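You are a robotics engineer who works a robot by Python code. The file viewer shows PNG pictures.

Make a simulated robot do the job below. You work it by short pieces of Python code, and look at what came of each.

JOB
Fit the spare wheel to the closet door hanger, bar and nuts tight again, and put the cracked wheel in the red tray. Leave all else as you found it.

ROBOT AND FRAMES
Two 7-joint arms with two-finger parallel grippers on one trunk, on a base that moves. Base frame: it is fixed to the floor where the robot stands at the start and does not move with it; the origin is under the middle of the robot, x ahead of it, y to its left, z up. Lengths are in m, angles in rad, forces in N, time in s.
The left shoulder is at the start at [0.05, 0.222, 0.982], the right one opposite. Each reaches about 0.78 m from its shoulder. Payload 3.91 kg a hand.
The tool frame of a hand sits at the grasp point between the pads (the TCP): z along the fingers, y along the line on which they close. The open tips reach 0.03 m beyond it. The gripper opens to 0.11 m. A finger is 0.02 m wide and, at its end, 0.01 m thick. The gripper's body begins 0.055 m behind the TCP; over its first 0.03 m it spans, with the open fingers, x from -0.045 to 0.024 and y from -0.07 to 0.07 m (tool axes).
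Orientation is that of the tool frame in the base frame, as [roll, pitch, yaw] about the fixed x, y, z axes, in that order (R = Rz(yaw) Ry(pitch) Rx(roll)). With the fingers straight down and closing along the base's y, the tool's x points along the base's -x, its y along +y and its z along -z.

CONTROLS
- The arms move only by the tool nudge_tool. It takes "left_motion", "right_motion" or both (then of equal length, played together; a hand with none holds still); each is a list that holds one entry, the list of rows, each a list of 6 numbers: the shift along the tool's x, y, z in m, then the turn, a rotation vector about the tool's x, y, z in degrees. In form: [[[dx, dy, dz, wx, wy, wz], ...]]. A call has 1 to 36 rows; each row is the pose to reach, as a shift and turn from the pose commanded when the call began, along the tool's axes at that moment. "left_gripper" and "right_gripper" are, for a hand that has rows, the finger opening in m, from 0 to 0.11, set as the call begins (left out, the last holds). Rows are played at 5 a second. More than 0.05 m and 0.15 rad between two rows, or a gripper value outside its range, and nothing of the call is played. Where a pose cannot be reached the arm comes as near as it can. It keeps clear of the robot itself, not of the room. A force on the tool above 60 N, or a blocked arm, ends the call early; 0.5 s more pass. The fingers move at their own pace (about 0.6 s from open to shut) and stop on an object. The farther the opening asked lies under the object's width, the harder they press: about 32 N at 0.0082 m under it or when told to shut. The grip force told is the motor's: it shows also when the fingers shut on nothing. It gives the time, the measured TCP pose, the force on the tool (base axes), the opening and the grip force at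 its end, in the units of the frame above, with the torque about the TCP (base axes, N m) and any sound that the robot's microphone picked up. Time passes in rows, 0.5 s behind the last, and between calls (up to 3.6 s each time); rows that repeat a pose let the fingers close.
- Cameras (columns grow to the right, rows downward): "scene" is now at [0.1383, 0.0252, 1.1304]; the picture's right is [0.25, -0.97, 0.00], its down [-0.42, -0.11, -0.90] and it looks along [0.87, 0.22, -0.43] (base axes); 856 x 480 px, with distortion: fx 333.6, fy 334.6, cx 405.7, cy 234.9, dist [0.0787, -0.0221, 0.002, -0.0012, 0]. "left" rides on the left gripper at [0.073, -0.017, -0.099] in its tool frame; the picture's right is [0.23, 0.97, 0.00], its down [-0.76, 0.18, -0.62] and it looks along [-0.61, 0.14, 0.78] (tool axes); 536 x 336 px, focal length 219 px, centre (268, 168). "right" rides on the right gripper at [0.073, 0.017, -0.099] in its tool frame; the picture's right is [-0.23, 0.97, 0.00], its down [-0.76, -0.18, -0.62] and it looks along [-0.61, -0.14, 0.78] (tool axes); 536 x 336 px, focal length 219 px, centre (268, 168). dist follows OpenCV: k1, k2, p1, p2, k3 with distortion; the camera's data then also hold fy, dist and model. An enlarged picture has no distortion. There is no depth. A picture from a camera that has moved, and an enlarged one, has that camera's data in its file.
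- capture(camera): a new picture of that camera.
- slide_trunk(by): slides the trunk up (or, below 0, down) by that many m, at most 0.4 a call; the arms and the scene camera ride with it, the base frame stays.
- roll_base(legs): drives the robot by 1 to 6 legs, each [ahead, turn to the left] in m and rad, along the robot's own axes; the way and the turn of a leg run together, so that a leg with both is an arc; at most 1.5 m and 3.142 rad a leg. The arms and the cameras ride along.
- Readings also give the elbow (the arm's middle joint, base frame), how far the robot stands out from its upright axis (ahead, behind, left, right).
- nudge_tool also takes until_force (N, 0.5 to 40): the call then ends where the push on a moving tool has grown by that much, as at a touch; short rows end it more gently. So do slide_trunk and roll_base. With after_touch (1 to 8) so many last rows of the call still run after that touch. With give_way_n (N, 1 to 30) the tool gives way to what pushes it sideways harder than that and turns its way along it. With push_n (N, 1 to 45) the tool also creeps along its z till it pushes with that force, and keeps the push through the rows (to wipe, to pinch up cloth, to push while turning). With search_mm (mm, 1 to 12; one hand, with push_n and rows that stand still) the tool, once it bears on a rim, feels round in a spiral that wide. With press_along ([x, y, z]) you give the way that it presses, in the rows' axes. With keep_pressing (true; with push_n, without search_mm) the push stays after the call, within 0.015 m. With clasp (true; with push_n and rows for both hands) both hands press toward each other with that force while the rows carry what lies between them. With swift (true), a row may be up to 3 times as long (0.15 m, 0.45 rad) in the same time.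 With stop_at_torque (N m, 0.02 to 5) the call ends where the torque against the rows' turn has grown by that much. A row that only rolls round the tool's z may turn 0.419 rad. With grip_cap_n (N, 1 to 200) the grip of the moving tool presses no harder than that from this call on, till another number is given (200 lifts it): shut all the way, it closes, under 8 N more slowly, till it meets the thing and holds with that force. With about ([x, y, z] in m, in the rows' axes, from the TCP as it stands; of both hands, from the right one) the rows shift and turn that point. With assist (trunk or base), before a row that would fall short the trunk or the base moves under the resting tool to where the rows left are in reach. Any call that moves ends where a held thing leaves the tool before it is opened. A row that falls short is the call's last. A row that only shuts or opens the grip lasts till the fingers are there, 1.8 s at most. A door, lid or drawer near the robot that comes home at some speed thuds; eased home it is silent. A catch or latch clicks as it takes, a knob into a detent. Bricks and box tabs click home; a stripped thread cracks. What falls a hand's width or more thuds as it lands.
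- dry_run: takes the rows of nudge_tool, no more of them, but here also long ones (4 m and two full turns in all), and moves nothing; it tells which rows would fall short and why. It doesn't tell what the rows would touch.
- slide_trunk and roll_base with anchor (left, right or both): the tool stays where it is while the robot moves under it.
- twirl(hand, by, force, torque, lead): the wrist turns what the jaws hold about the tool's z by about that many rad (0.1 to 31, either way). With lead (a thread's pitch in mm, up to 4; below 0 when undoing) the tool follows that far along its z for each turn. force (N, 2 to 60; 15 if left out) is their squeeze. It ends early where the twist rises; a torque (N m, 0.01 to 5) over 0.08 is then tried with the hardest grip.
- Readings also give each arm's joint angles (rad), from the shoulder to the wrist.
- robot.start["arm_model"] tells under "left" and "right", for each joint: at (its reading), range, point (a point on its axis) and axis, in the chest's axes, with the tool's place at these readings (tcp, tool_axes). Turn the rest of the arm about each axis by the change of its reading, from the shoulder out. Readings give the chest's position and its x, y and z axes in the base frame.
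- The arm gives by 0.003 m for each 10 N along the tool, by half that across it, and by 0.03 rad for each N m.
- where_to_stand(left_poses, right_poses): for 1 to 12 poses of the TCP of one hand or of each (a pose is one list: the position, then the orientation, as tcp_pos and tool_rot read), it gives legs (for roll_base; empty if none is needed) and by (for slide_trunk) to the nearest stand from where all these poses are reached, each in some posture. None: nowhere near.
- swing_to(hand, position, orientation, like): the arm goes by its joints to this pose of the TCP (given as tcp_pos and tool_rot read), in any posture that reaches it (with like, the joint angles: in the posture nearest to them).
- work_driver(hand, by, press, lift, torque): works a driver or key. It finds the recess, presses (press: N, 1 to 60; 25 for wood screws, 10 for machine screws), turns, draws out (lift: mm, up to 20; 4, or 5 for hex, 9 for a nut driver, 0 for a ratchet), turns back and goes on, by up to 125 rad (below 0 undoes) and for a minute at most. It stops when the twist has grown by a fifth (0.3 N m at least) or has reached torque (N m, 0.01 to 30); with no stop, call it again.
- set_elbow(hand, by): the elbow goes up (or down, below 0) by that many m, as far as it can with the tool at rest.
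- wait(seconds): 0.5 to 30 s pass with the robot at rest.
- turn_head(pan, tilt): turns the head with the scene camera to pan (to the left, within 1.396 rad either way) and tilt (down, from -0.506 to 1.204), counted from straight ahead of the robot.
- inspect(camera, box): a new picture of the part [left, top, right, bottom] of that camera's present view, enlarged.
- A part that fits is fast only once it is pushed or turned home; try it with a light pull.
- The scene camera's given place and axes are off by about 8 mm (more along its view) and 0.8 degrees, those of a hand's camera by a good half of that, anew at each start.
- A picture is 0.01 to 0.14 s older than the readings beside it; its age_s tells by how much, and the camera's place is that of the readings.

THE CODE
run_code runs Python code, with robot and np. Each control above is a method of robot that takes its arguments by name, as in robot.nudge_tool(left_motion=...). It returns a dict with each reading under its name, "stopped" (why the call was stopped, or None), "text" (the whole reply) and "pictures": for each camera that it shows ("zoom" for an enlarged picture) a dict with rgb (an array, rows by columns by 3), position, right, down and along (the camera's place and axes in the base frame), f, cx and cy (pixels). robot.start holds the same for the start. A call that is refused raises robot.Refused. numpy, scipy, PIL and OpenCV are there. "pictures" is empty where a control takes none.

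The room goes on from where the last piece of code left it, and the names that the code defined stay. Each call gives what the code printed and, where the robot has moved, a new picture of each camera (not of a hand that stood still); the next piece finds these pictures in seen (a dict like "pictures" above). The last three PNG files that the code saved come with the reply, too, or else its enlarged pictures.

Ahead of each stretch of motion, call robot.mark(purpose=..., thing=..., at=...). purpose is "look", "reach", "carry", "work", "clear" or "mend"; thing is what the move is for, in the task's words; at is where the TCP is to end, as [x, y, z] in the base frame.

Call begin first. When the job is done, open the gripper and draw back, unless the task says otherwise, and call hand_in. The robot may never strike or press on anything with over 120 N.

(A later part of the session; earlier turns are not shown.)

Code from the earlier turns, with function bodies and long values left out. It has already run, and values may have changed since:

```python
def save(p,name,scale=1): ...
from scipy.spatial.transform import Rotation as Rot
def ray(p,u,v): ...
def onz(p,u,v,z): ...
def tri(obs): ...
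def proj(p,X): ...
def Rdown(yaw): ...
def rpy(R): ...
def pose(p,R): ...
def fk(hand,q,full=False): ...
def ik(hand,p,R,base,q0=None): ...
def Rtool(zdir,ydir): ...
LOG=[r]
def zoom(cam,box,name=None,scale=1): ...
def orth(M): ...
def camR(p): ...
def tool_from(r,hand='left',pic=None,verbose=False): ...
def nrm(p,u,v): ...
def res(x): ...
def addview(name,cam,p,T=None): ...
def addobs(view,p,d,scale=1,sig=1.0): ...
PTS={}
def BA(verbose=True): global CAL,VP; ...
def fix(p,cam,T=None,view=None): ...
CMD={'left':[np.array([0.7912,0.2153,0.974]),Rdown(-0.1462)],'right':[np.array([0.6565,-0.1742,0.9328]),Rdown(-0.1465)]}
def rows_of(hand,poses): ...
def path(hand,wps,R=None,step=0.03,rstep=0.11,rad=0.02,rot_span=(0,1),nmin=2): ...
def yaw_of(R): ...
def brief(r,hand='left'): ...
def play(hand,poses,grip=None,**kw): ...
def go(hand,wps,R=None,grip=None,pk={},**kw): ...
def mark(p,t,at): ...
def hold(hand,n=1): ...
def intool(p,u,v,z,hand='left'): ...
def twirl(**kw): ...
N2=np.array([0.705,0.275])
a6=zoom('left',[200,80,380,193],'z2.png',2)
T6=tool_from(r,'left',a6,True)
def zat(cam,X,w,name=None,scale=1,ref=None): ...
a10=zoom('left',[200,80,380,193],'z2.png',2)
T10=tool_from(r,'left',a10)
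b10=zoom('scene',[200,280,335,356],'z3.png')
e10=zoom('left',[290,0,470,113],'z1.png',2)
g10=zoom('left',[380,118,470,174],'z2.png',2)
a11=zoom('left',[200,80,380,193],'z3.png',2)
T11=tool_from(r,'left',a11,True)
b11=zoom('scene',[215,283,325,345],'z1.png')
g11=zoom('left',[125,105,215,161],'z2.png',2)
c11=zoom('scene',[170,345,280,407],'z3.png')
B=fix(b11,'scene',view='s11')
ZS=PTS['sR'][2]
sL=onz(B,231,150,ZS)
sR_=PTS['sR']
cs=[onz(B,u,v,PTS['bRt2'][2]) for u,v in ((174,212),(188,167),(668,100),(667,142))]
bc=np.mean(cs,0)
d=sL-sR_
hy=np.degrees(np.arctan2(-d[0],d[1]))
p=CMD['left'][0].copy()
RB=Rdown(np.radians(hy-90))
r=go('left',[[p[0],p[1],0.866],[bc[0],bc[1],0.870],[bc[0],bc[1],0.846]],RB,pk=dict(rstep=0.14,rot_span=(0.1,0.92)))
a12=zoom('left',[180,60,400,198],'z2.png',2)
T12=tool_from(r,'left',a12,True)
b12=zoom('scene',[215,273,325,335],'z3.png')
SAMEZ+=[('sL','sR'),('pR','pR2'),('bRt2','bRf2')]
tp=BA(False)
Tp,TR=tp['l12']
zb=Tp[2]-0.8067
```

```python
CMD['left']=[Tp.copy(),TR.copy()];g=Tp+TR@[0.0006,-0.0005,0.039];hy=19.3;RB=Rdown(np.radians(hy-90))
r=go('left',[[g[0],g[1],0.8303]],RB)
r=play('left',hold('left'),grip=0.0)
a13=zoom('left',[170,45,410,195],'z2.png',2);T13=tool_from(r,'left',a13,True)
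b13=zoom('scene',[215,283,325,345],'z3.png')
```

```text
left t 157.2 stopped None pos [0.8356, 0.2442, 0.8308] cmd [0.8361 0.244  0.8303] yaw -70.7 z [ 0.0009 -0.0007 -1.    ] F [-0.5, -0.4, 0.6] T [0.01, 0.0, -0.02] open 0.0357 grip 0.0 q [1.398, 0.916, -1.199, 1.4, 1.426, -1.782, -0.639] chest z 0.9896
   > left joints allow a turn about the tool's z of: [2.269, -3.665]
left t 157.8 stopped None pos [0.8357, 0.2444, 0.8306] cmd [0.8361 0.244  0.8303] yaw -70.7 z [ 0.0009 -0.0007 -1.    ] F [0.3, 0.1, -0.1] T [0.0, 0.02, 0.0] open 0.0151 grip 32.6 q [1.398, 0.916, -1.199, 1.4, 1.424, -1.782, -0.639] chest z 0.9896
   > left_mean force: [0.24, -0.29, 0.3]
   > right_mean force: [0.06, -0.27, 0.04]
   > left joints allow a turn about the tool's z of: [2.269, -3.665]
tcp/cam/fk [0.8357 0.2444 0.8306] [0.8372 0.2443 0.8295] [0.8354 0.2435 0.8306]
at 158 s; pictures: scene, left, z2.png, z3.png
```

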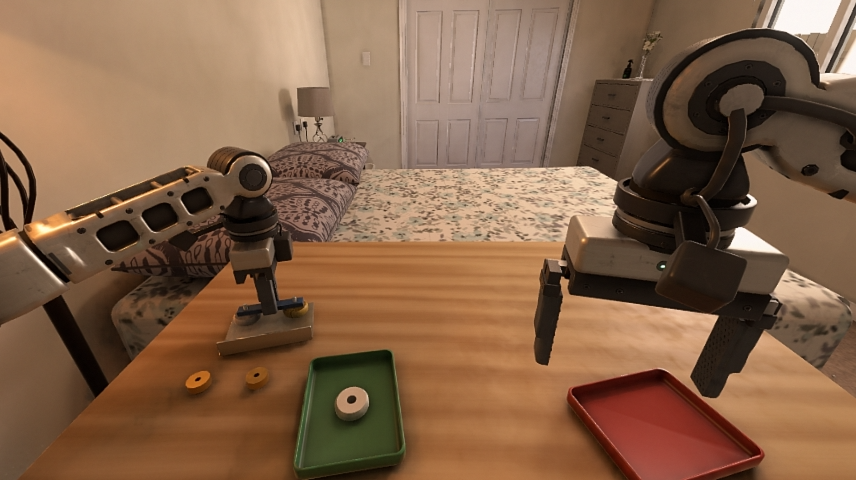

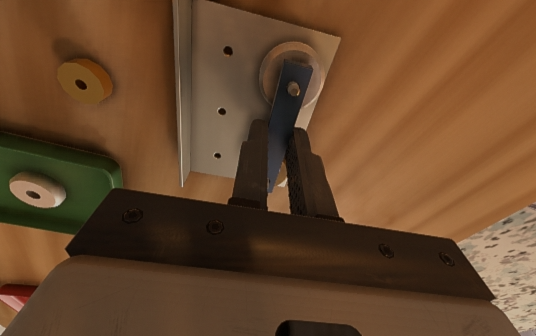

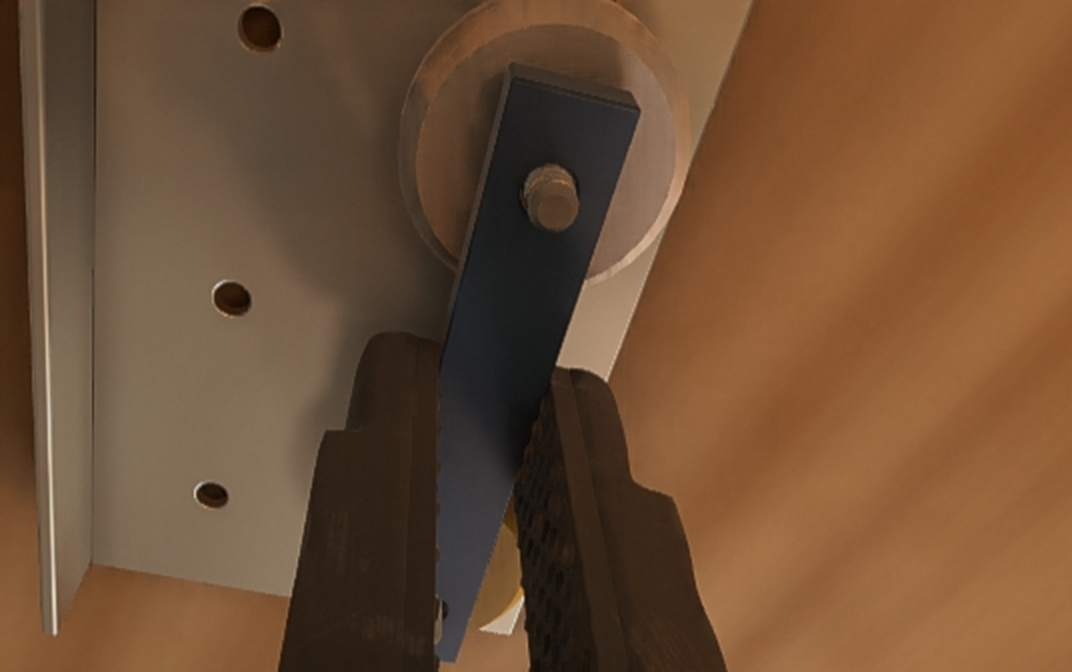

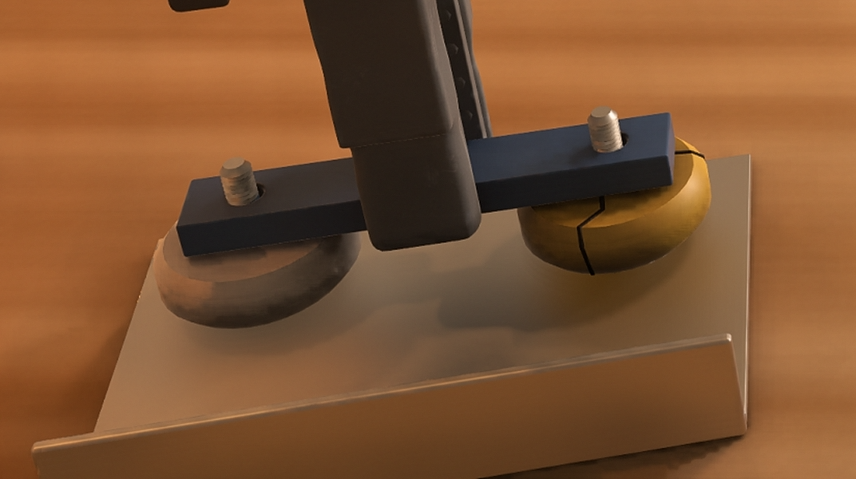

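```python
BP=np.array([0.865,0.085]);p=CMD['left'][0].copy();BARPICK=p.copy()
mark('carry','bar',[*BP,0.811])
r=go('left',[[p[0],p[1],0.853]],RB,pk=dict(step=0.006))
a14=zoom('left',[170,45,410,195],'z1.png',2);T14=tool_from(r,'left',a14,True)
b14=zoom('scene',[215,275,325,337],'z2.png')
if abs(r['left_ft_force'][2])<2.2:
    r=go('left',[[p[0]+0.003,p[1]-0.02,0.862],[*BP,0.858],[*BP,0.816]],RB)
    r=play('left',[(np.array([*BP,z]),RB) for z in np.arange(0.815,0.8065,-0.001)],until_force=2)
    a15=zoom('left',[170,45,410,195],'z1.png',2);T15=tool_from(r,'left',a15,True)
    b15=zoom('scene',[215,290,325,352],'z3.png')
```

```text
left t 159.3 stopped None pos [0.8349, 0.2428, 0.8533] cmd [0.8361 0.244  0.853 ] yaw -70.7 z [ 0.0009 -0.0007 -1.    ] F [-0.2, 0.2, -0.2] T [0.0, -0.02, 0.02] open 0.0151 grip 31.8 q [1.438, 0.906, -1.182, 1.389, 1.436, -1.834, -0.639] chest z 0.9896
   > left joints allow a turn about the tool's z of: [2.269, -3.665]
tcp/cam/fk [0.8349 0.2428 0.8533] [0.8358 0.2442 0.8538] [0.8351 0.2429 0.8531]
left t 161.8 stopped None pos [0.8636, 0.0836, 0.8164] cmd [0.865 0.085 0.816] yaw -70.8 z [ 0.0053  0.0018 -1.    ] F [-0.4, -0.4, -0.3] T [0.01, 0.01, -0.02] open 0.0151 grip 32.6 q [1.447, 0.49, -1.269, 1.182, 1.37, -1.747, -0.433] chest z 0.9859
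   > left joints allow a turn about the tool's z of: [2.443, -3.491]
left t 163.9 stopped stopped in row 8 (left hand): the force on the tool changed by as much as was asked; the commanded pose now lies on the row's line, as far along as the tool got pos [0.8639, 0.0855, 0.8118] cmd [0.8639 0.0855 0.8118] yaw -70.8 z [ 0.0046  0.0037 -1.    ] F [0.3, 0.0, 0.7] T [0.02, 0.0, 0.02] open 0.0151 grip 32.3 q [1.436, 0.494, -1.271, 1.183, 1.363, -1.74, -0.435] chest z 0.9859
   > left joints allow a turn about the tool's z of: [2.443, -3.491]
   > stopped in row 8 (left hand): the force on the tool changed by as much as was asked; the commanded pose now lies on the row's line, as far along as the tool got
tcp/cam/fk [0.8639 0.0855 0.8118] [0.8642 0.0856 0.8106] [0.8637 0.0856 0.8103]
at 164 s; pictures: scene, left, z2.png, z1.png, z3.png
```

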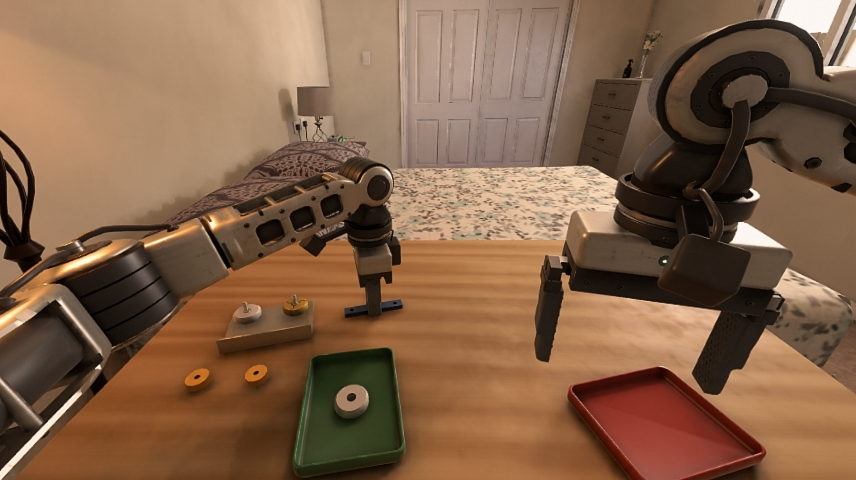

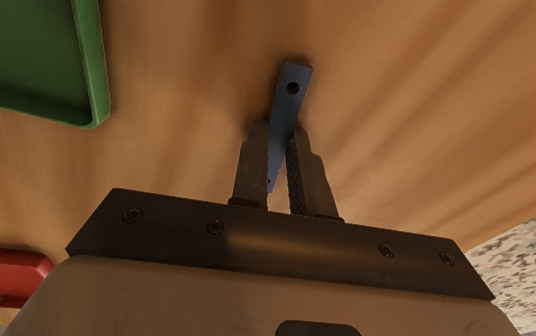

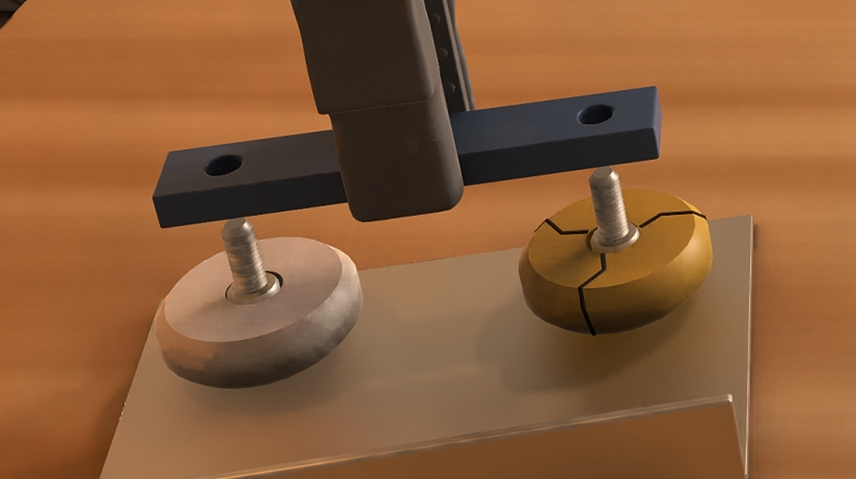

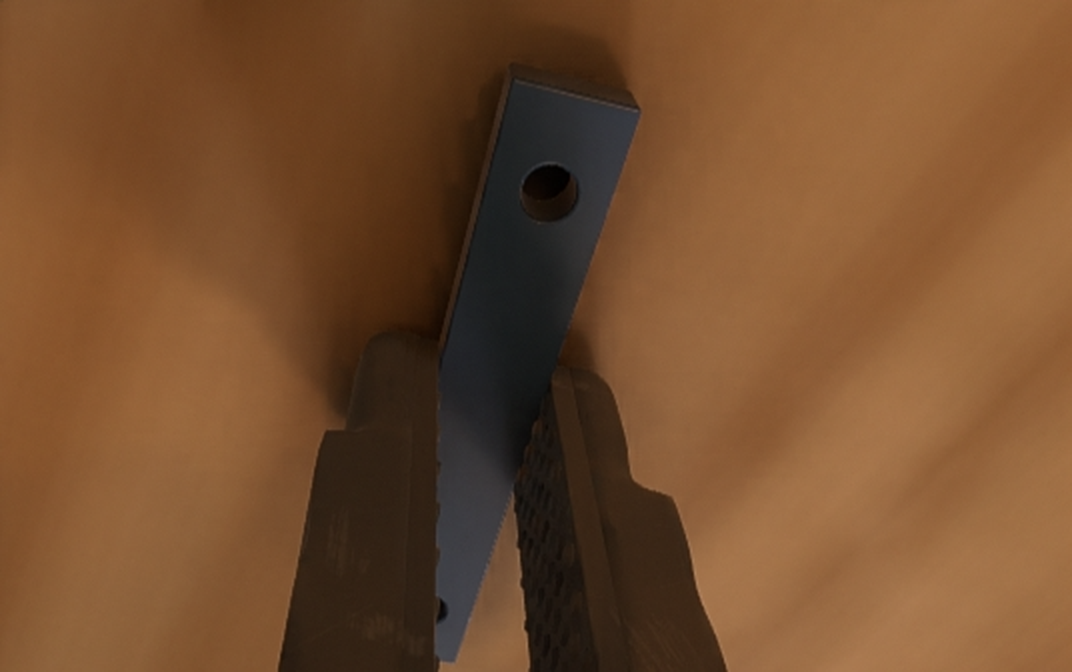

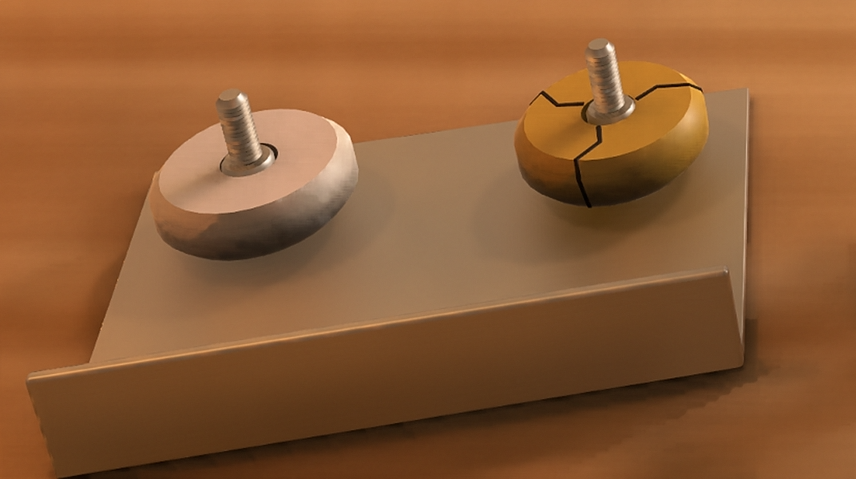

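```python
Sx=fix(seen['scene'],'scene')
rc=[onz(Sx,u,v,0.796) for u,v in ((566,385),(665,365),(768,451))];print(np.array(rc),(rc[0]+rc[2])/2)
B=fix(b15,'scene');print(onz(B,598.5,45,0.8146),onz(B,230,95,0.8146))
def dry(hand,poses,other=None):
    a={hand+'_motion':[rows_of(hand,poses)]}
    if other: o='left' if hand=='right' else 'right';a[o+'_motion']=[rows_of(o,other)]
    print(robot.dry_run(**a)['text'])
RH=(np.array([0.56,-0.45,0.935]),Rdown(-0.6))
for tgt in ([0.735,-0.245],[0.73,-0.26]):
  dry('left',[(np.array([0.847,0.21,0.87]),RB),(np.array([*tgt,0.87]),RB),(np.array([*tgt,0.815]),RB)],[RH]*3)
  print(ik('left',[*tgt,0.82],RB,(0.2832,-0.0208,-0.146,0.986)))
```

```text
[[ 0.7296 -0.1738  0.796 ]
 [ 0.7755 -0.3041  0.796 ]
 [ 0.6753 -0.339   0.796 ]] [ 0.7025 -0.2564  0.796 ]
[0.8474 0.2101 0.8146] [0.8244 0.2784 0.8146]
left hand would fall short: row 2, 3 (row 2: joint 2 at its end (1 is at the shoulder); short by 0.011 m and 0.0 rad; no clear posture reaches the last pose from here; it does with the base 0.1 m ahead and 0.0 to the left and the trunk moved by 0.15; it does with the tool turned by [-0.471, 0.227, 0.0] rad about the base axes; with assist the robot looks for a place from which the rows are in reach)
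(array([ 1.6244, -0.4014, -1.5653,  0.6459,  1.612 , -1.5884, -0.0399]), np.float64(0.0036715327058818407), array([0.6084, 0.0199, 1.0004]))
left hand would fall short: row 2, 3 (row 2: joint 2 at its end (1 is at the shoulder); short by 0.025 m and 0.0 rad; no clear posture reaches the last pose from here; it does with the base 0.1 m ahead and 0.0 to the left and the trunk moved by 0.15; with assist the robot looks for a place from which the rows are in reach)
(array([ 1.6264, -0.4014, -1.5693,  0.6819,  1.6159, -1.5565, -0.004 ]), np.float64(0.012057486916110463), array([0.6083, 0.0199, 1.0008]))
at 164 s; pictures: scene
```

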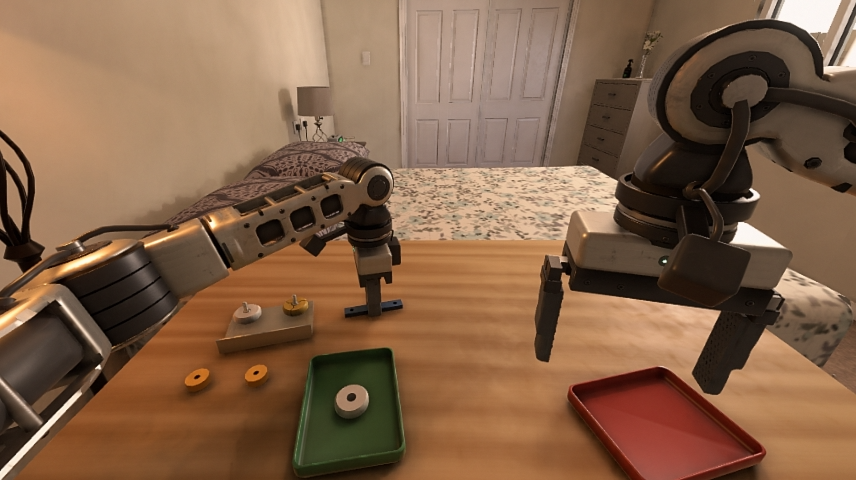

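```python
for tgt,tl in (([0.696,-0.232],0),([0.698,-0.238],8),([0.696,-0.232],6),([0.7,-0.245],10)):
    Rt=RB@Rot.from_euler('y',-tl,degrees=True).as_matrix();print(tgt,tl,Rt[:,2])
    P=np.array([*tgt,0.786])-Rt[:,2]*0.03
    dry('left',[(np.array([0.847,0.21,0.87]),RB),(P+[0,0,0.045],Rt),(P,Rt)],[RH]*3)
    print(ik('left',P,Rt,(0.2832,-0.0208,-0.146,0.986)))
print(ik('right',*RH,(0.2832,-0.0208,-0.146,0.986)))
```

```text
[0.696, -0.232] 0 [ 0.  0. -1.]
every row is in reach
(array([ 1.5811, -0.2911, -1.5055,  0.959 ,  1.5431, -1.6275,  0.1616]), np.float64(5.756299098384018e-05), array([0.6262, 0.0477, 0.9902]))
[0.698, -0.238] 8 [ 0.046  -0.1314 -0.9903]
every row is in reach
(array([ 1.5598, -0.19  , -1.4901,  1.1372,  1.4934, -1.5057,  0.2371]), np.float64(3.6032114639857486e-05), array([0.6394, 0.0749, 0.9844]))
[0.696, -0.232] 6 [ 0.0345 -0.0987 -0.9945]
every row is in reach
(array([ 1.5642, -0.1949, -1.4925,  1.128 ,  1.5067, -1.5381,  0.2329]), np.float64(3.725863373430012e-05), array([0.6389, 0.0735, 0.9857]))
[0.7, -0.245] 10 [ 0.0574 -0.1639 -0.9848]
every row is in reach
(array([ 1.5552, -0.1891, -1.4884,  1.1406,  1.4799, -1.4725,  0.2398]), np.float64(3.5335517704064086e-05), array([0.6395, 0.0751, 0.9831]))
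(array([ 1.7254,  1.427 , -1.2469,  1.9699, -1.3508,  1.9979, -2.0929]), np.float64(2.0551924467218178e-05), array([ 0.3169, -0.5453,  1.0017]))
at 164 s; pictures: scene
```

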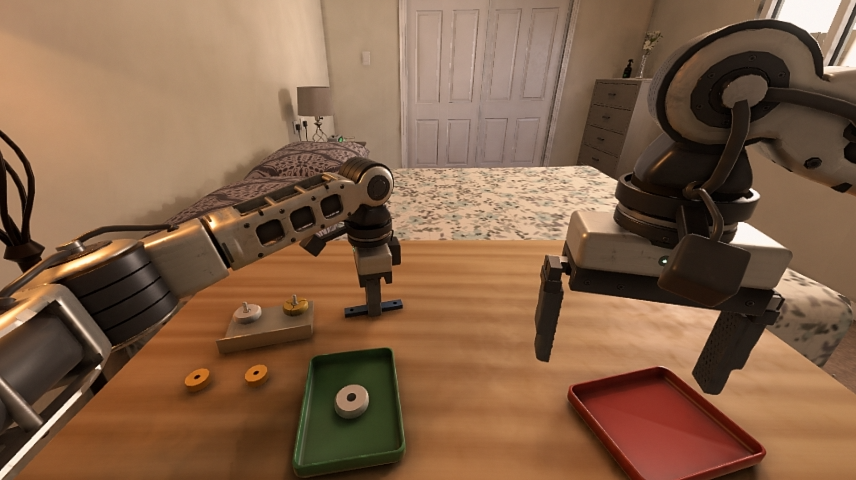

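```python
BAR=dict(T=T15)
mark('clear','bar',[*BP,0.86])
r=play('left',hold('left'),grip=0.056)
CMD['left']=[T15[0].copy(),RB.copy()];p=CMD['left'][0].copy()
W=np.array([0.8475,0.2104])
mark('reach','cracked wheel',[*W,0.8165])
r=go('left',[[p[0],p[1],0.862],[*W,0.866],[*W,0.8165]],RB,pk=dict(step=0.028))
a16=zoom('left',[190,75,370,188],'z1.png',2);T16=tool_from(r,'left',a16,True)
b16=zoom('scene',[215,283,325,345],'z3.png')
```

```text
left t 164.7 stopped None pos [0.8639, 0.0855, 0.8118] cmd [0.8639 0.0855 0.8118] yaw -70.8 z [ 0.0046  0.0037 -1.    ] F [-0.2, 0.0, 0.2] T [0.01, -0.01, -0.01] open 0.0563 grip 0.2 q [1.436, 0.494, -1.271, 1.185, 1.363, -1.74, -0.435] chest z 0.9859
   > left_mean force: [0.0, -0.16, -0.05]
   > right_mean force: [-0.05, -0.01, -0.03]
   > left joints allow a turn about the tool's z of: [2.443, -3.491]
left t 167.4 stopped None pos [0.848, 0.2087, 0.8171] cmd [0.8475 0.2104 0.8165] yaw -70.8 z [ 0.0046  0.0037 -1.    ] F [-0.3, -0.1, 0.3] T [0.06, 0.04, -0.01] open 0.0563 grip 0.1 q [1.396, 0.82, -1.218, 1.353, 1.4, -1.759, -0.593] chest z 0.9859
   > left joints allow a turn about the tool's z of: [2.269, -3.665]
tcp/cam/fk [0.848  0.2087 0.8171] [0.848  0.2104 0.8173] [0.8476 0.2093 0.8165]
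at 167 s; pictures: scene, left, z1.png, z3.png
```

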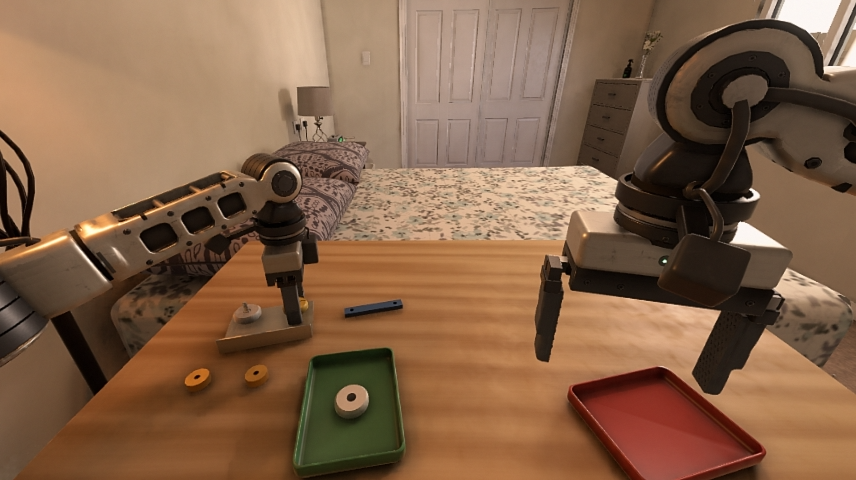

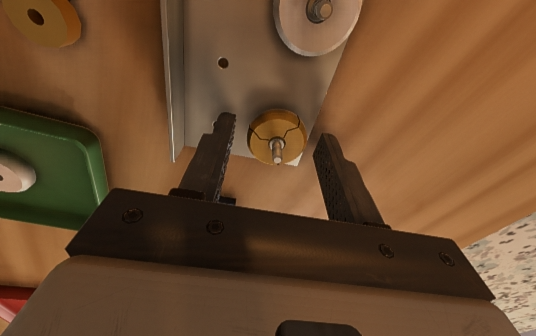

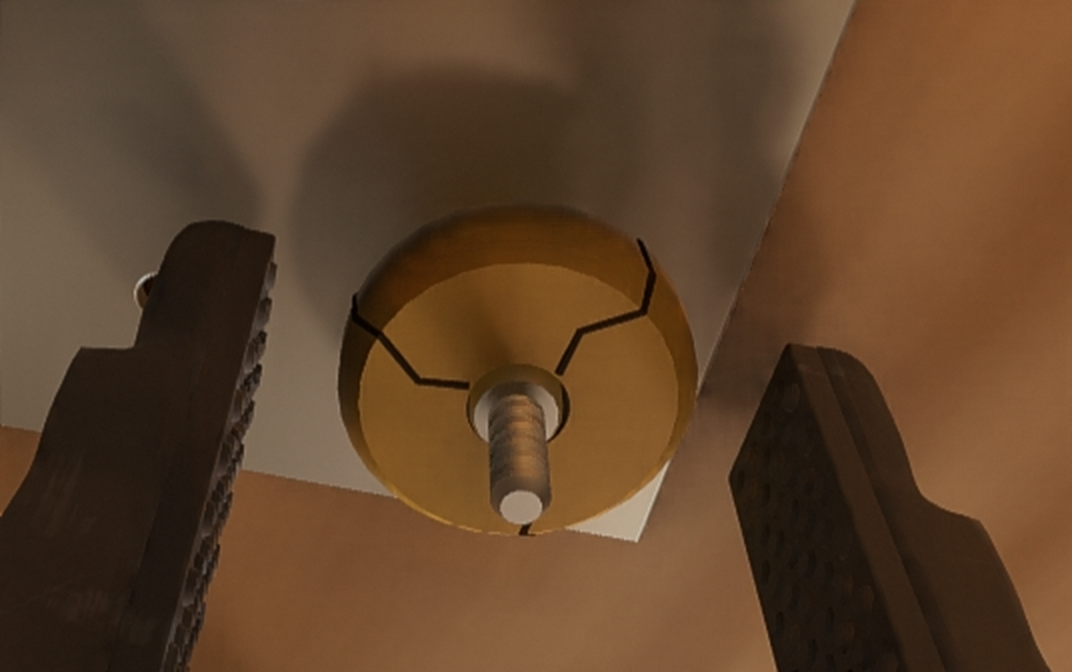

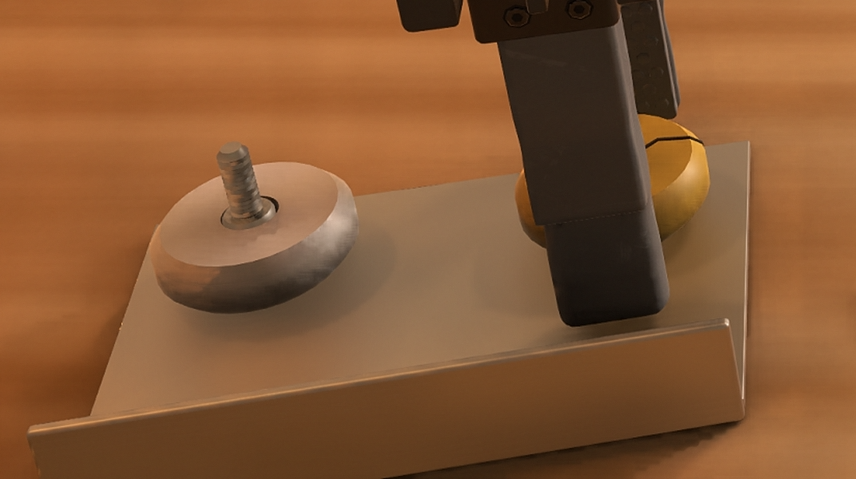

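```python
print(intool(a16,521/2,507/2,0.0024),intool(a16,518/2,407/2,0.0192))
r=play('left',hold('left'),grip=0.032)
p=CMD['left'][0].copy();RP=np.array([0.696,-0.235])
mark('carry','cracked wheel',[*RP,0.815])
r=go('left',[[p[0],p[1],0.857]],RB,pk=dict(step=0.009))
a17=zoom('left',[190,55,370,168],'z1.png',2);T17=tool_from(r,'left',a17,True)
b17=zoom('scene',[215,270,325,332],'z3.png')
```

```text
[ 0.0003 -0.0005  0.0024] [ 0.001  -0.0005  0.0192]
left t 168.5 stopped None pos [0.848, 0.2086, 0.817] cmd [0.8475 0.2104 0.8165] yaw -70.8 z [ 0.0046  0.0037 -1.    ] F [-0.3, 0.0, 0.6] T [0.01, 0.01, 0.02] open 0.0377 grip 18.7 q [1.396, 0.819, -1.218, 1.353, 1.4, -1.759, -0.593] chest z 0.9859
   > left_mean force: [-0.08, -0.22, -0.03]
   > right_mean force: [-0.2, -0.17, -0.19]
   > left joints allow a turn about the tool's z of: [2.269, -3.665]
left t 170.3 stopped None pos [0.8478, 0.2089, 0.8567] cmd [0.8475 0.2104 0.857 ] yaw -70.8 z [ 0.0046  0.0037 -1.    ] F [-0.1, -0.4, 0.2] T [0.0, 0.01, 0.01] open 0.0377 grip 18.8 q [1.468, 0.803, -1.189, 1.332, 1.419, -1.847, -0.593] chest z 0.9859
   > left joints allow a turn about the tool's z of: [2.269, -3.665]
tcp/cam/fk [0.8478 0.2089 0.8567] [0.8474 0.2089 0.8566] [0.8479 0.2089 0.8576]
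at 170 s; pictures: scene, left, z1.png, z3.png
```

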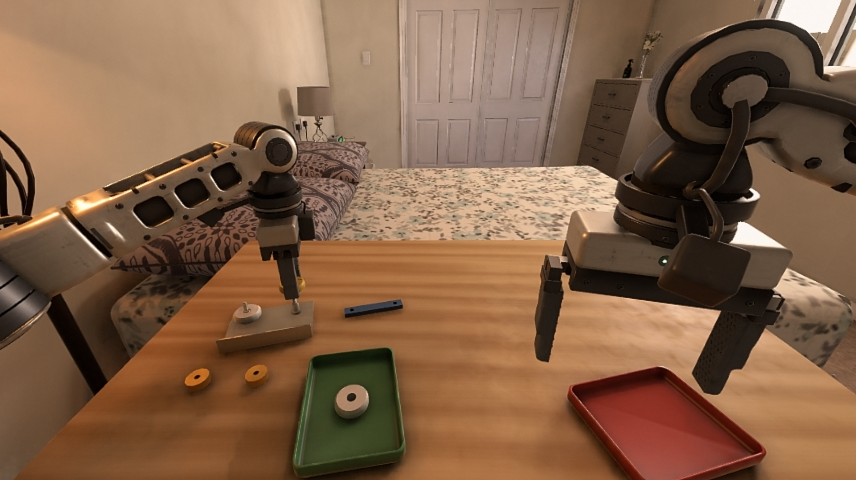

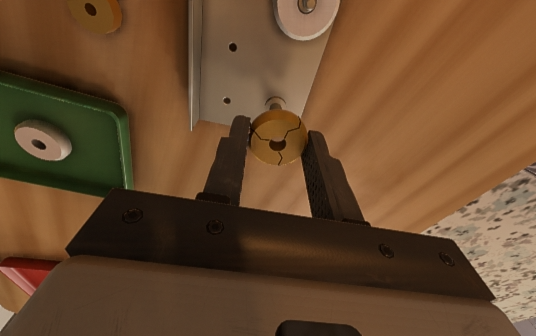

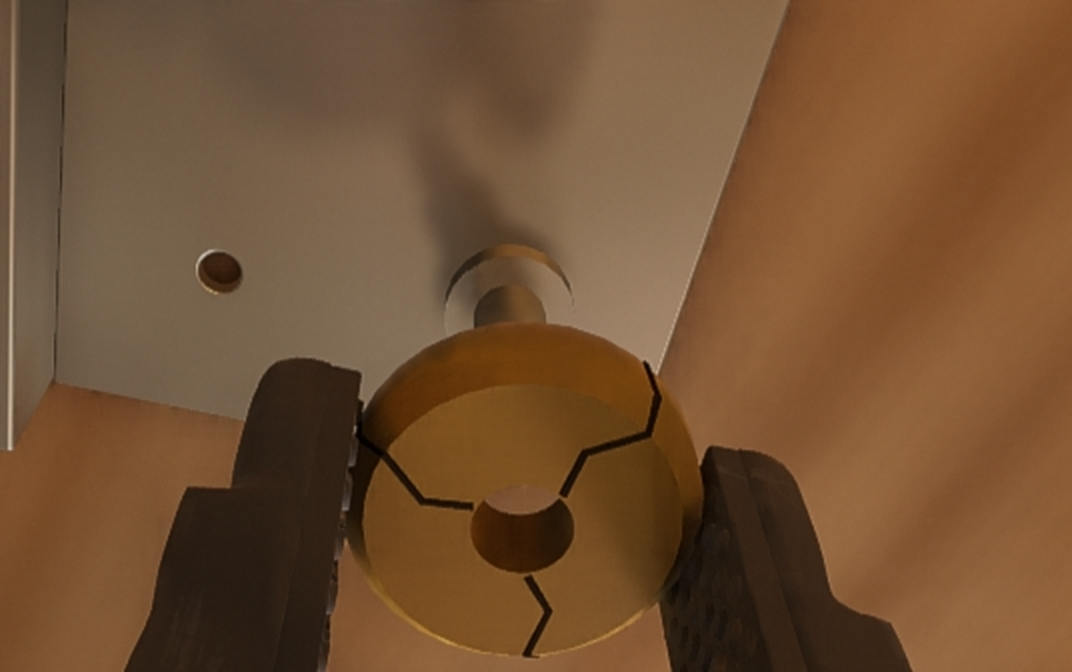

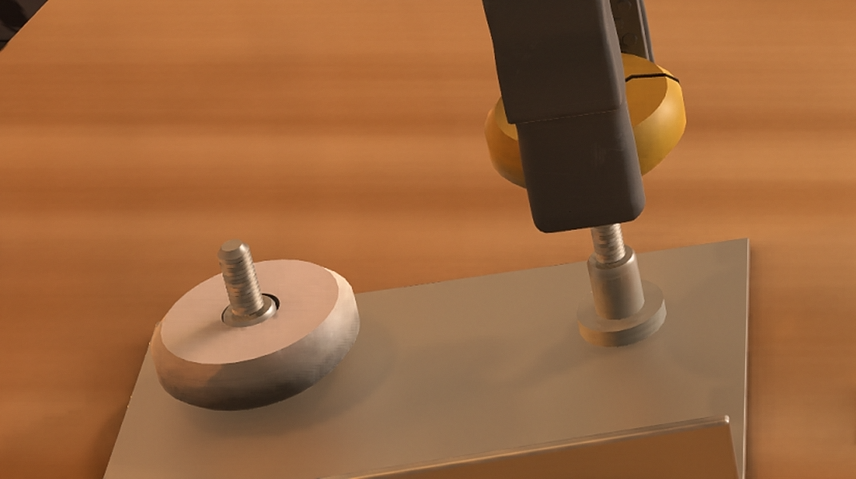

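```python
def play2(pl,pr,gl=None,gr=None,**kw):
    n=max(len(pl),len(pr));pl=pl+[pl[-1]]*(n-len(pl));pr=pr+[pr[-1]]*(n-len(pr))
    a=dict(left_motion=[rows_of('left',pl)],right_motion=[rows_of('right',pr)])
    d=robot.dry_run(**a)['text'];print(d)
    assert 'every row' in d
    if gl is not None:a['left_gripper']=gl
    if gr is not None:a['right_gripper']=gr
    r=robot.nudge_tool(**a,**kw);LOG.append(r)
    for h,ps in (('left',pl),('right',pr)):
        CMD[h]=[ps[-1][0].copy(),ps[-1][1].copy()] if r['stopped'] is None else list(tool_from(r,h));brief(r,h)
    return r
p=CMD['left'][0].copy()
pl=path('left',[[p[0]-0.012,p[1]-0.035,0.868],[*RP,0.862],[*RP,0.821]],RB,step=0.035)
pr=path('right',[[0.58,-0.46,0.92]],Rdown(-0.5),step=0.032)
r=play2(pl,pr)
if r['stopped'] is None:
    r=play('left',[(np.array([*RP,z]),RB) for z in np.arange(0.8195,0.808,-0.0012)],until_force=2)
a18=zoom('left',[150,40,410,203],'z1.png',2);T18=tool_from(r,'left',a18,True)
c18=zoom('scene',[300,370,400,430],'z3.png')
```

```text
every row is in reach
left t 175.1 stopped None pos [0.6952, -0.2352, 0.82] cmd [ 0.696 -0.235  0.821] yaw -70.8 z [ 0.0046  0.0037 -1.    ] F [0.9, -0.4, 0.7] T [0.0, -0.01, 0.0] open 0.0377 grip 19.2 q [1.553, -0.307, -1.443, 0.948, 1.473, -1.669, 0.159] chest z 0.9864
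   > left joints allow a turn about the tool's z of: [3.142, -2.793]
   > right joints allow a turn about the tool's z of: [5.236, -0.698]
right t 175.1 stopped None pos [0.5807, -0.4614, 0.9202] cmd [ 0.58 -0.46  0.92] yaw -28.5 z [ 0.0027  0.0049 -1.    ] F [0.0, -0.5, -0.6] T [0.0, 0.0, -0.01] open 0.11 grip 0.0 q [1.868, 1.405, -1.478, 1.904, -1.388, 1.915, -2.258] chest z 0.9864
   > left joints allow a turn about the tool's z of: [3.142, -2.793]
   > right joints allow a turn about the tool's z of: [5.236, -0.698]
left t 177.0 stopped stopped in row 7 (left hand): the force on the tool changed by as much as was asked; the commanded pose now lies on the row's line, as far along as the tool got pos [0.6966, -0.236, 0.8142] cmd [ 0.6966 -0.236   0.8142] yaw -70.8 z [ 0.0046  0.0037 -1.    ] F [0.5, 0.6, -1.1] T [0.01, 0.03, 0.02] open 0.0377 grip 19.2 q [1.541, -0.312, -1.45, 0.937, 1.466, -1.66, 0.155] chest z 0.9864
   > left joints allow a turn about the tool's z of: [3.142, -2.793]
   > stopped in row 7 (left hand): the force on the tool changed by as much as was asked; the commanded pose now lies on the row's line, as far along as the tool got
tcp/cam/fk [ 0.6966 -0.236   0.8142] [ 0.6968 -0.2361  0.8131] [ 0.6968 -0.2356  0.8138]
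at 177 s; pictures: scene, right, left, z1.png, z3.png
```

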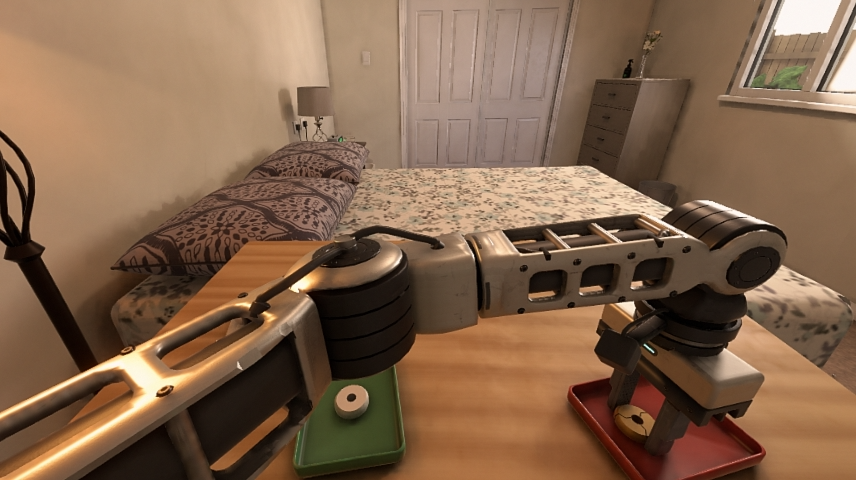

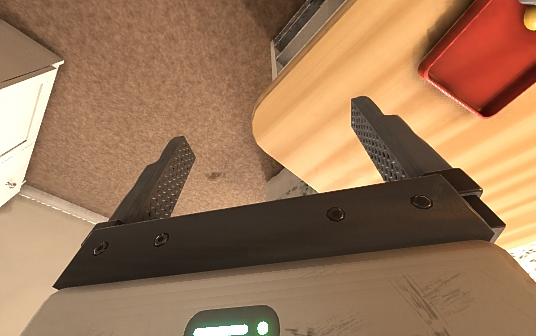

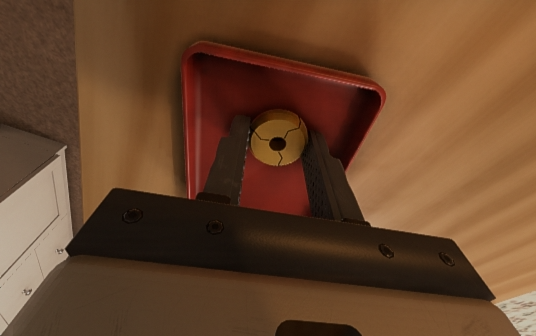

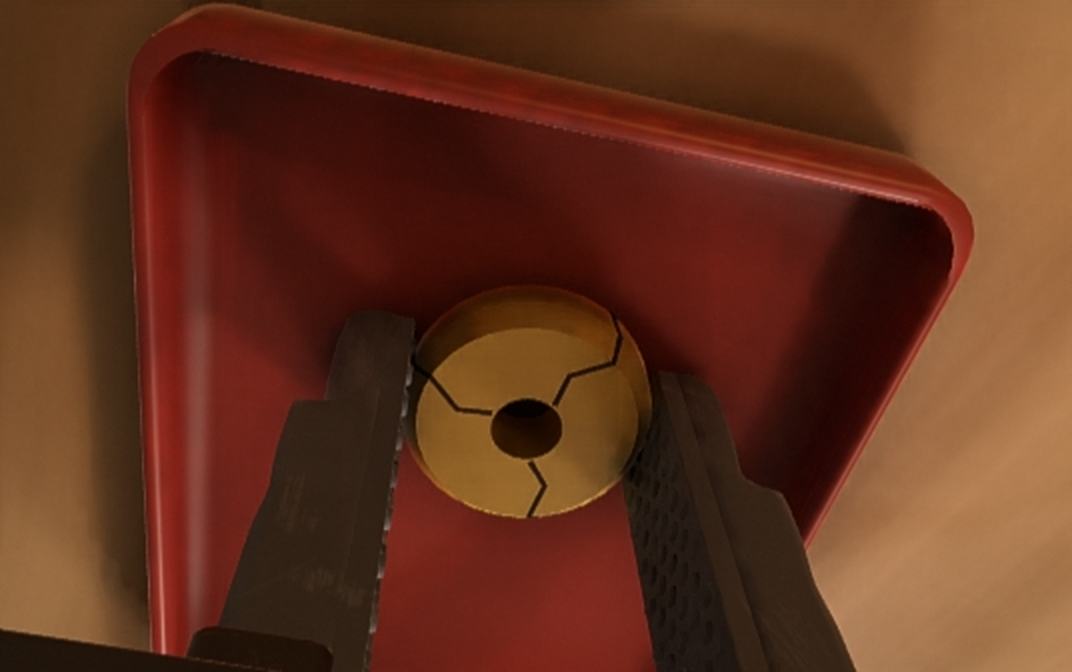

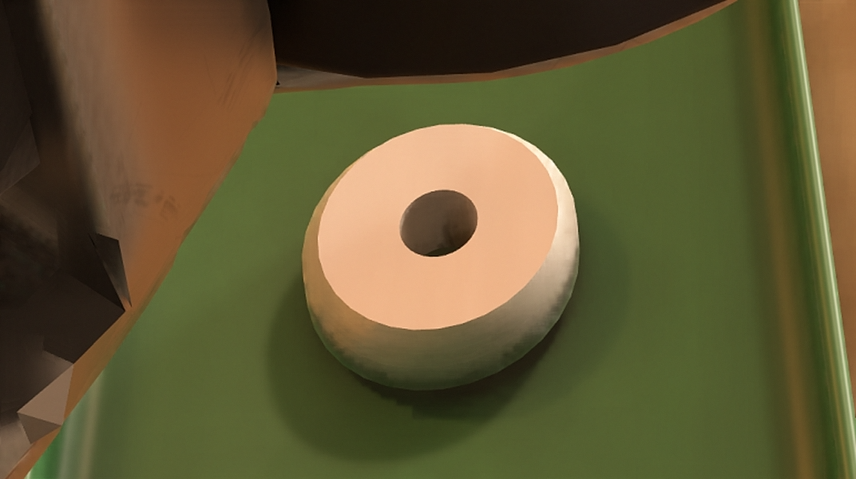

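```python
SP=onz(fix(c18,'scene'),438.5,223,0.795);print(SP,PTS['sp'])
SP=(SP+PTS['sp'])/2
mark('clear','cracked wheel',[*RP,0.86])
r=play('left',hold('left'),grip=0.056)
CMD['left']=[np.array([*RP,T18[0][2]]),RB.copy()]
mark('reach','spare wheel',[SP[0],SP[1],0.814])
r=go('left',[[*RP,0.86],[SP[0],SP[1],0.86],[SP[0],SP[1],0.814]],RB,pk=dict(step=0.033))
a19=zoom('left',[190,55,370,168],'z1.png',2);T19=tool_from(r,'left',a19,True)
b19=zoom('scene',[215,283,325,345],'z3.png')
```

```text
[0.6883 0.0765 0.795 ] [0.688  0.0764 0.7951]
left t 177.3 stopped None pos [0.6966, -0.236, 0.8143] cmd [ 0.6966 -0.236   0.8142] yaw -70.8 z [ 0.0046  0.0037 -1.    ] F [0.4, -0.2, 0.0] T [-0.02, 0.01, 0.0] open 0.0558 grip 0.0 q [1.541, -0.312, -1.45, 0.937, 1.466, -1.66, 0.155] chest z 0.9864
   > left_mean force: [-0.11, -0.21, -0.01]
   > right_mean force: [-0.24, -0.23, 0.29]
   > left joints allow a turn about the tool's z of: [3.142, -2.793]
left t 181.4 stopped None pos [0.6889, 0.0755, 0.8135] cmd [0.6882 0.0765 0.814 ] yaw -70.8 z [ 0.0027  0.0031 -1.    ] F [-0.3, -0.2, 0.7] T [-0.01, 0.05, -0.03] open 0.0558 grip 0.1 q [1.475, 0.782, -1.4, 2.028, 1.553, -1.695, 0.15] chest z 0.9867
   > left joints allow a turn about the tool's z of: [3.142, -2.793]
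tcp/cam/fk [0.6889 0.0755 0.8135] [0.6894 0.0769 0.8137] [0.6895 0.0763 0.8135]
at 181 s; pictures: scene, left, z1.png, z3.png
```

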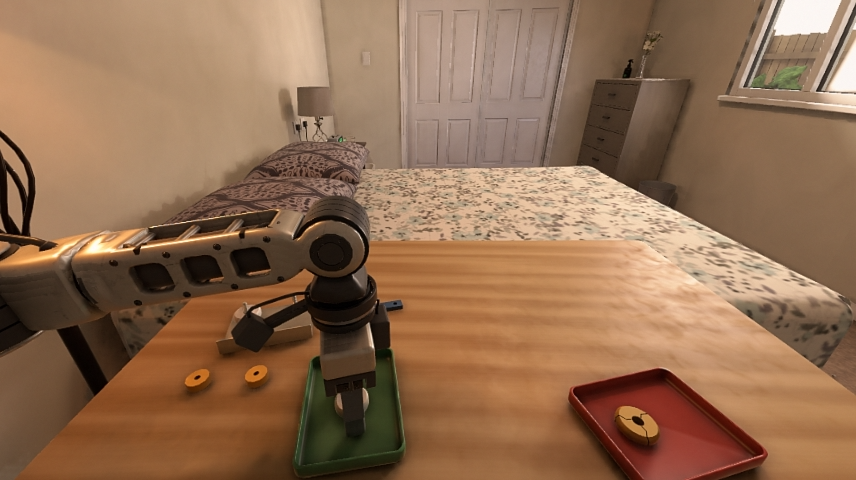

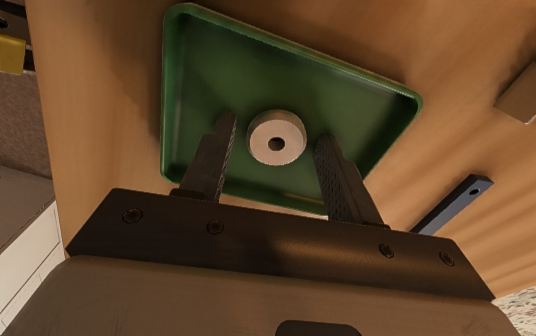

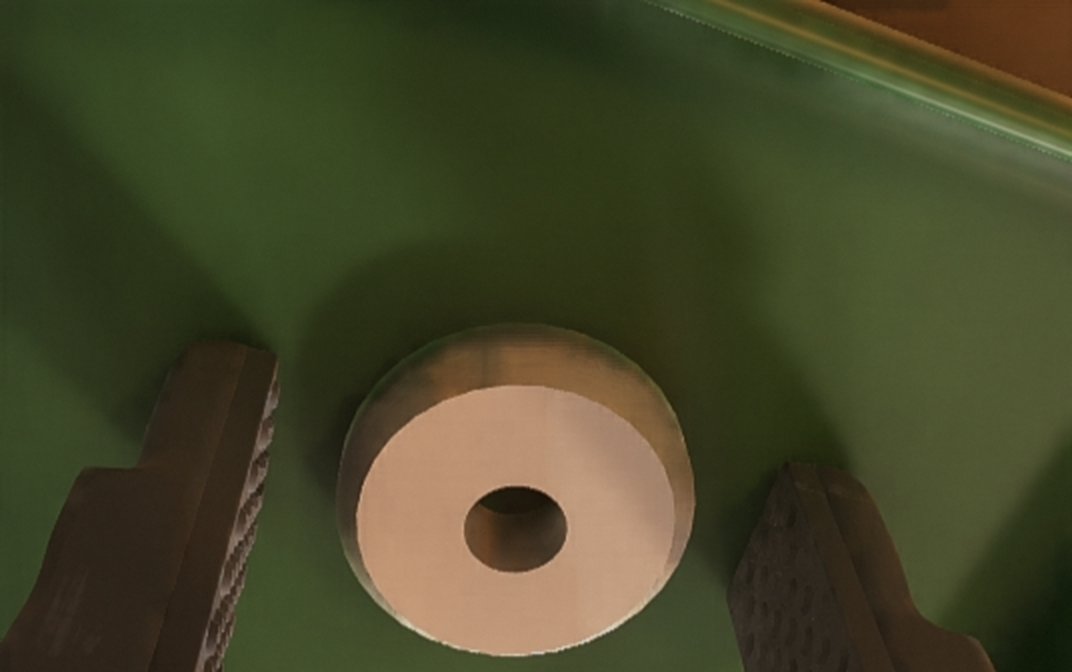

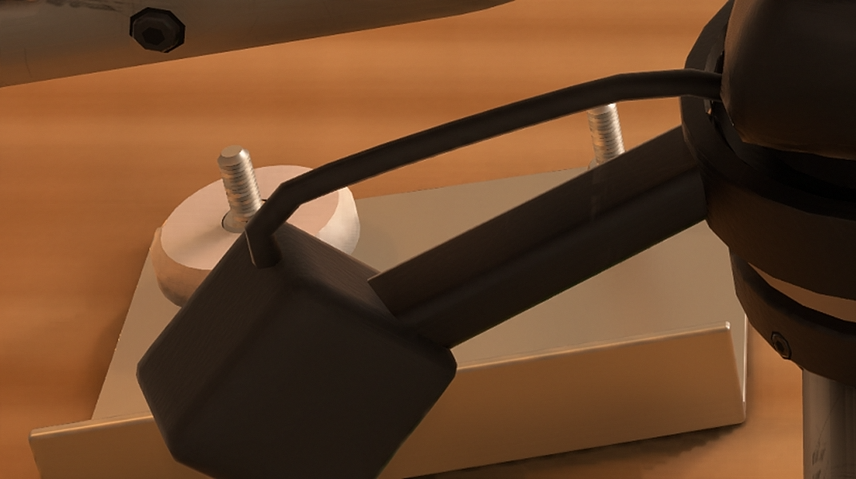

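```python
r=play('left',hold('left'),grip=0.032)
p=CMD['left'][0].copy()
mark('carry','spare wheel',[*W,0.817])
Wt=np.array([0.8473,0.2097])
r=go('left',[[p[0],p[1],0.868],[*Wt,0.872],[*Wt,0.853]],RB)
a20=zoom('left',[190,55,370,168],'z1.png',2);T20=tool_from(r,'left',a20,True)
e20=zoom('left',[265,0,355,56],'z2.png',2)
b20=zoom('scene',[215,270,325,332],'z3.png')
```

```text
left t 182.3 stopped None pos [0.6888, 0.0755, 0.8135] cmd [0.6882 0.0765 0.814 ] yaw -70.9 z [ 0.0024  0.0009 -1.    ] F [0.1, 0.0, 0.1] T [-0.03, 0.0, 0.0] open 0.0378 grip 19.1 q [1.475, 0.782, -1.4, 2.028, 1.553, -1.695, 0.15] chest z 0.9866
   > left_mean force: [0.07, 0.13, 0.02]
   > right_mean force: [-0.05, 0.27, -0.21]
   > left joints allow a turn about the tool's z of: [3.142, -2.793]
left t 185.6 stopped None pos [0.8465, 0.2087, 0.8533] cmd [0.8473 0.2097 0.853 ] yaw -70.9 z [ 0.004   0.0025 -1.    ] F [-0.3, 0.0, -0.2] T [0.02, -0.01, -0.02] open 0.0378 grip 19.2 q [1.555, 0.829, -1.356, 1.34, 1.51, -1.765, -0.585] chest z 0.9891
   > left joints allow a turn about the tool's z of: [2.269, -3.491]
tcp/cam/fk [0.8465 0.2087 0.8533] [0.8472 0.2106 0.8529] [0.8459 0.209  0.8547]
at 186 s; pictures: scene, left, z1.png, z2.png, z3.png
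```

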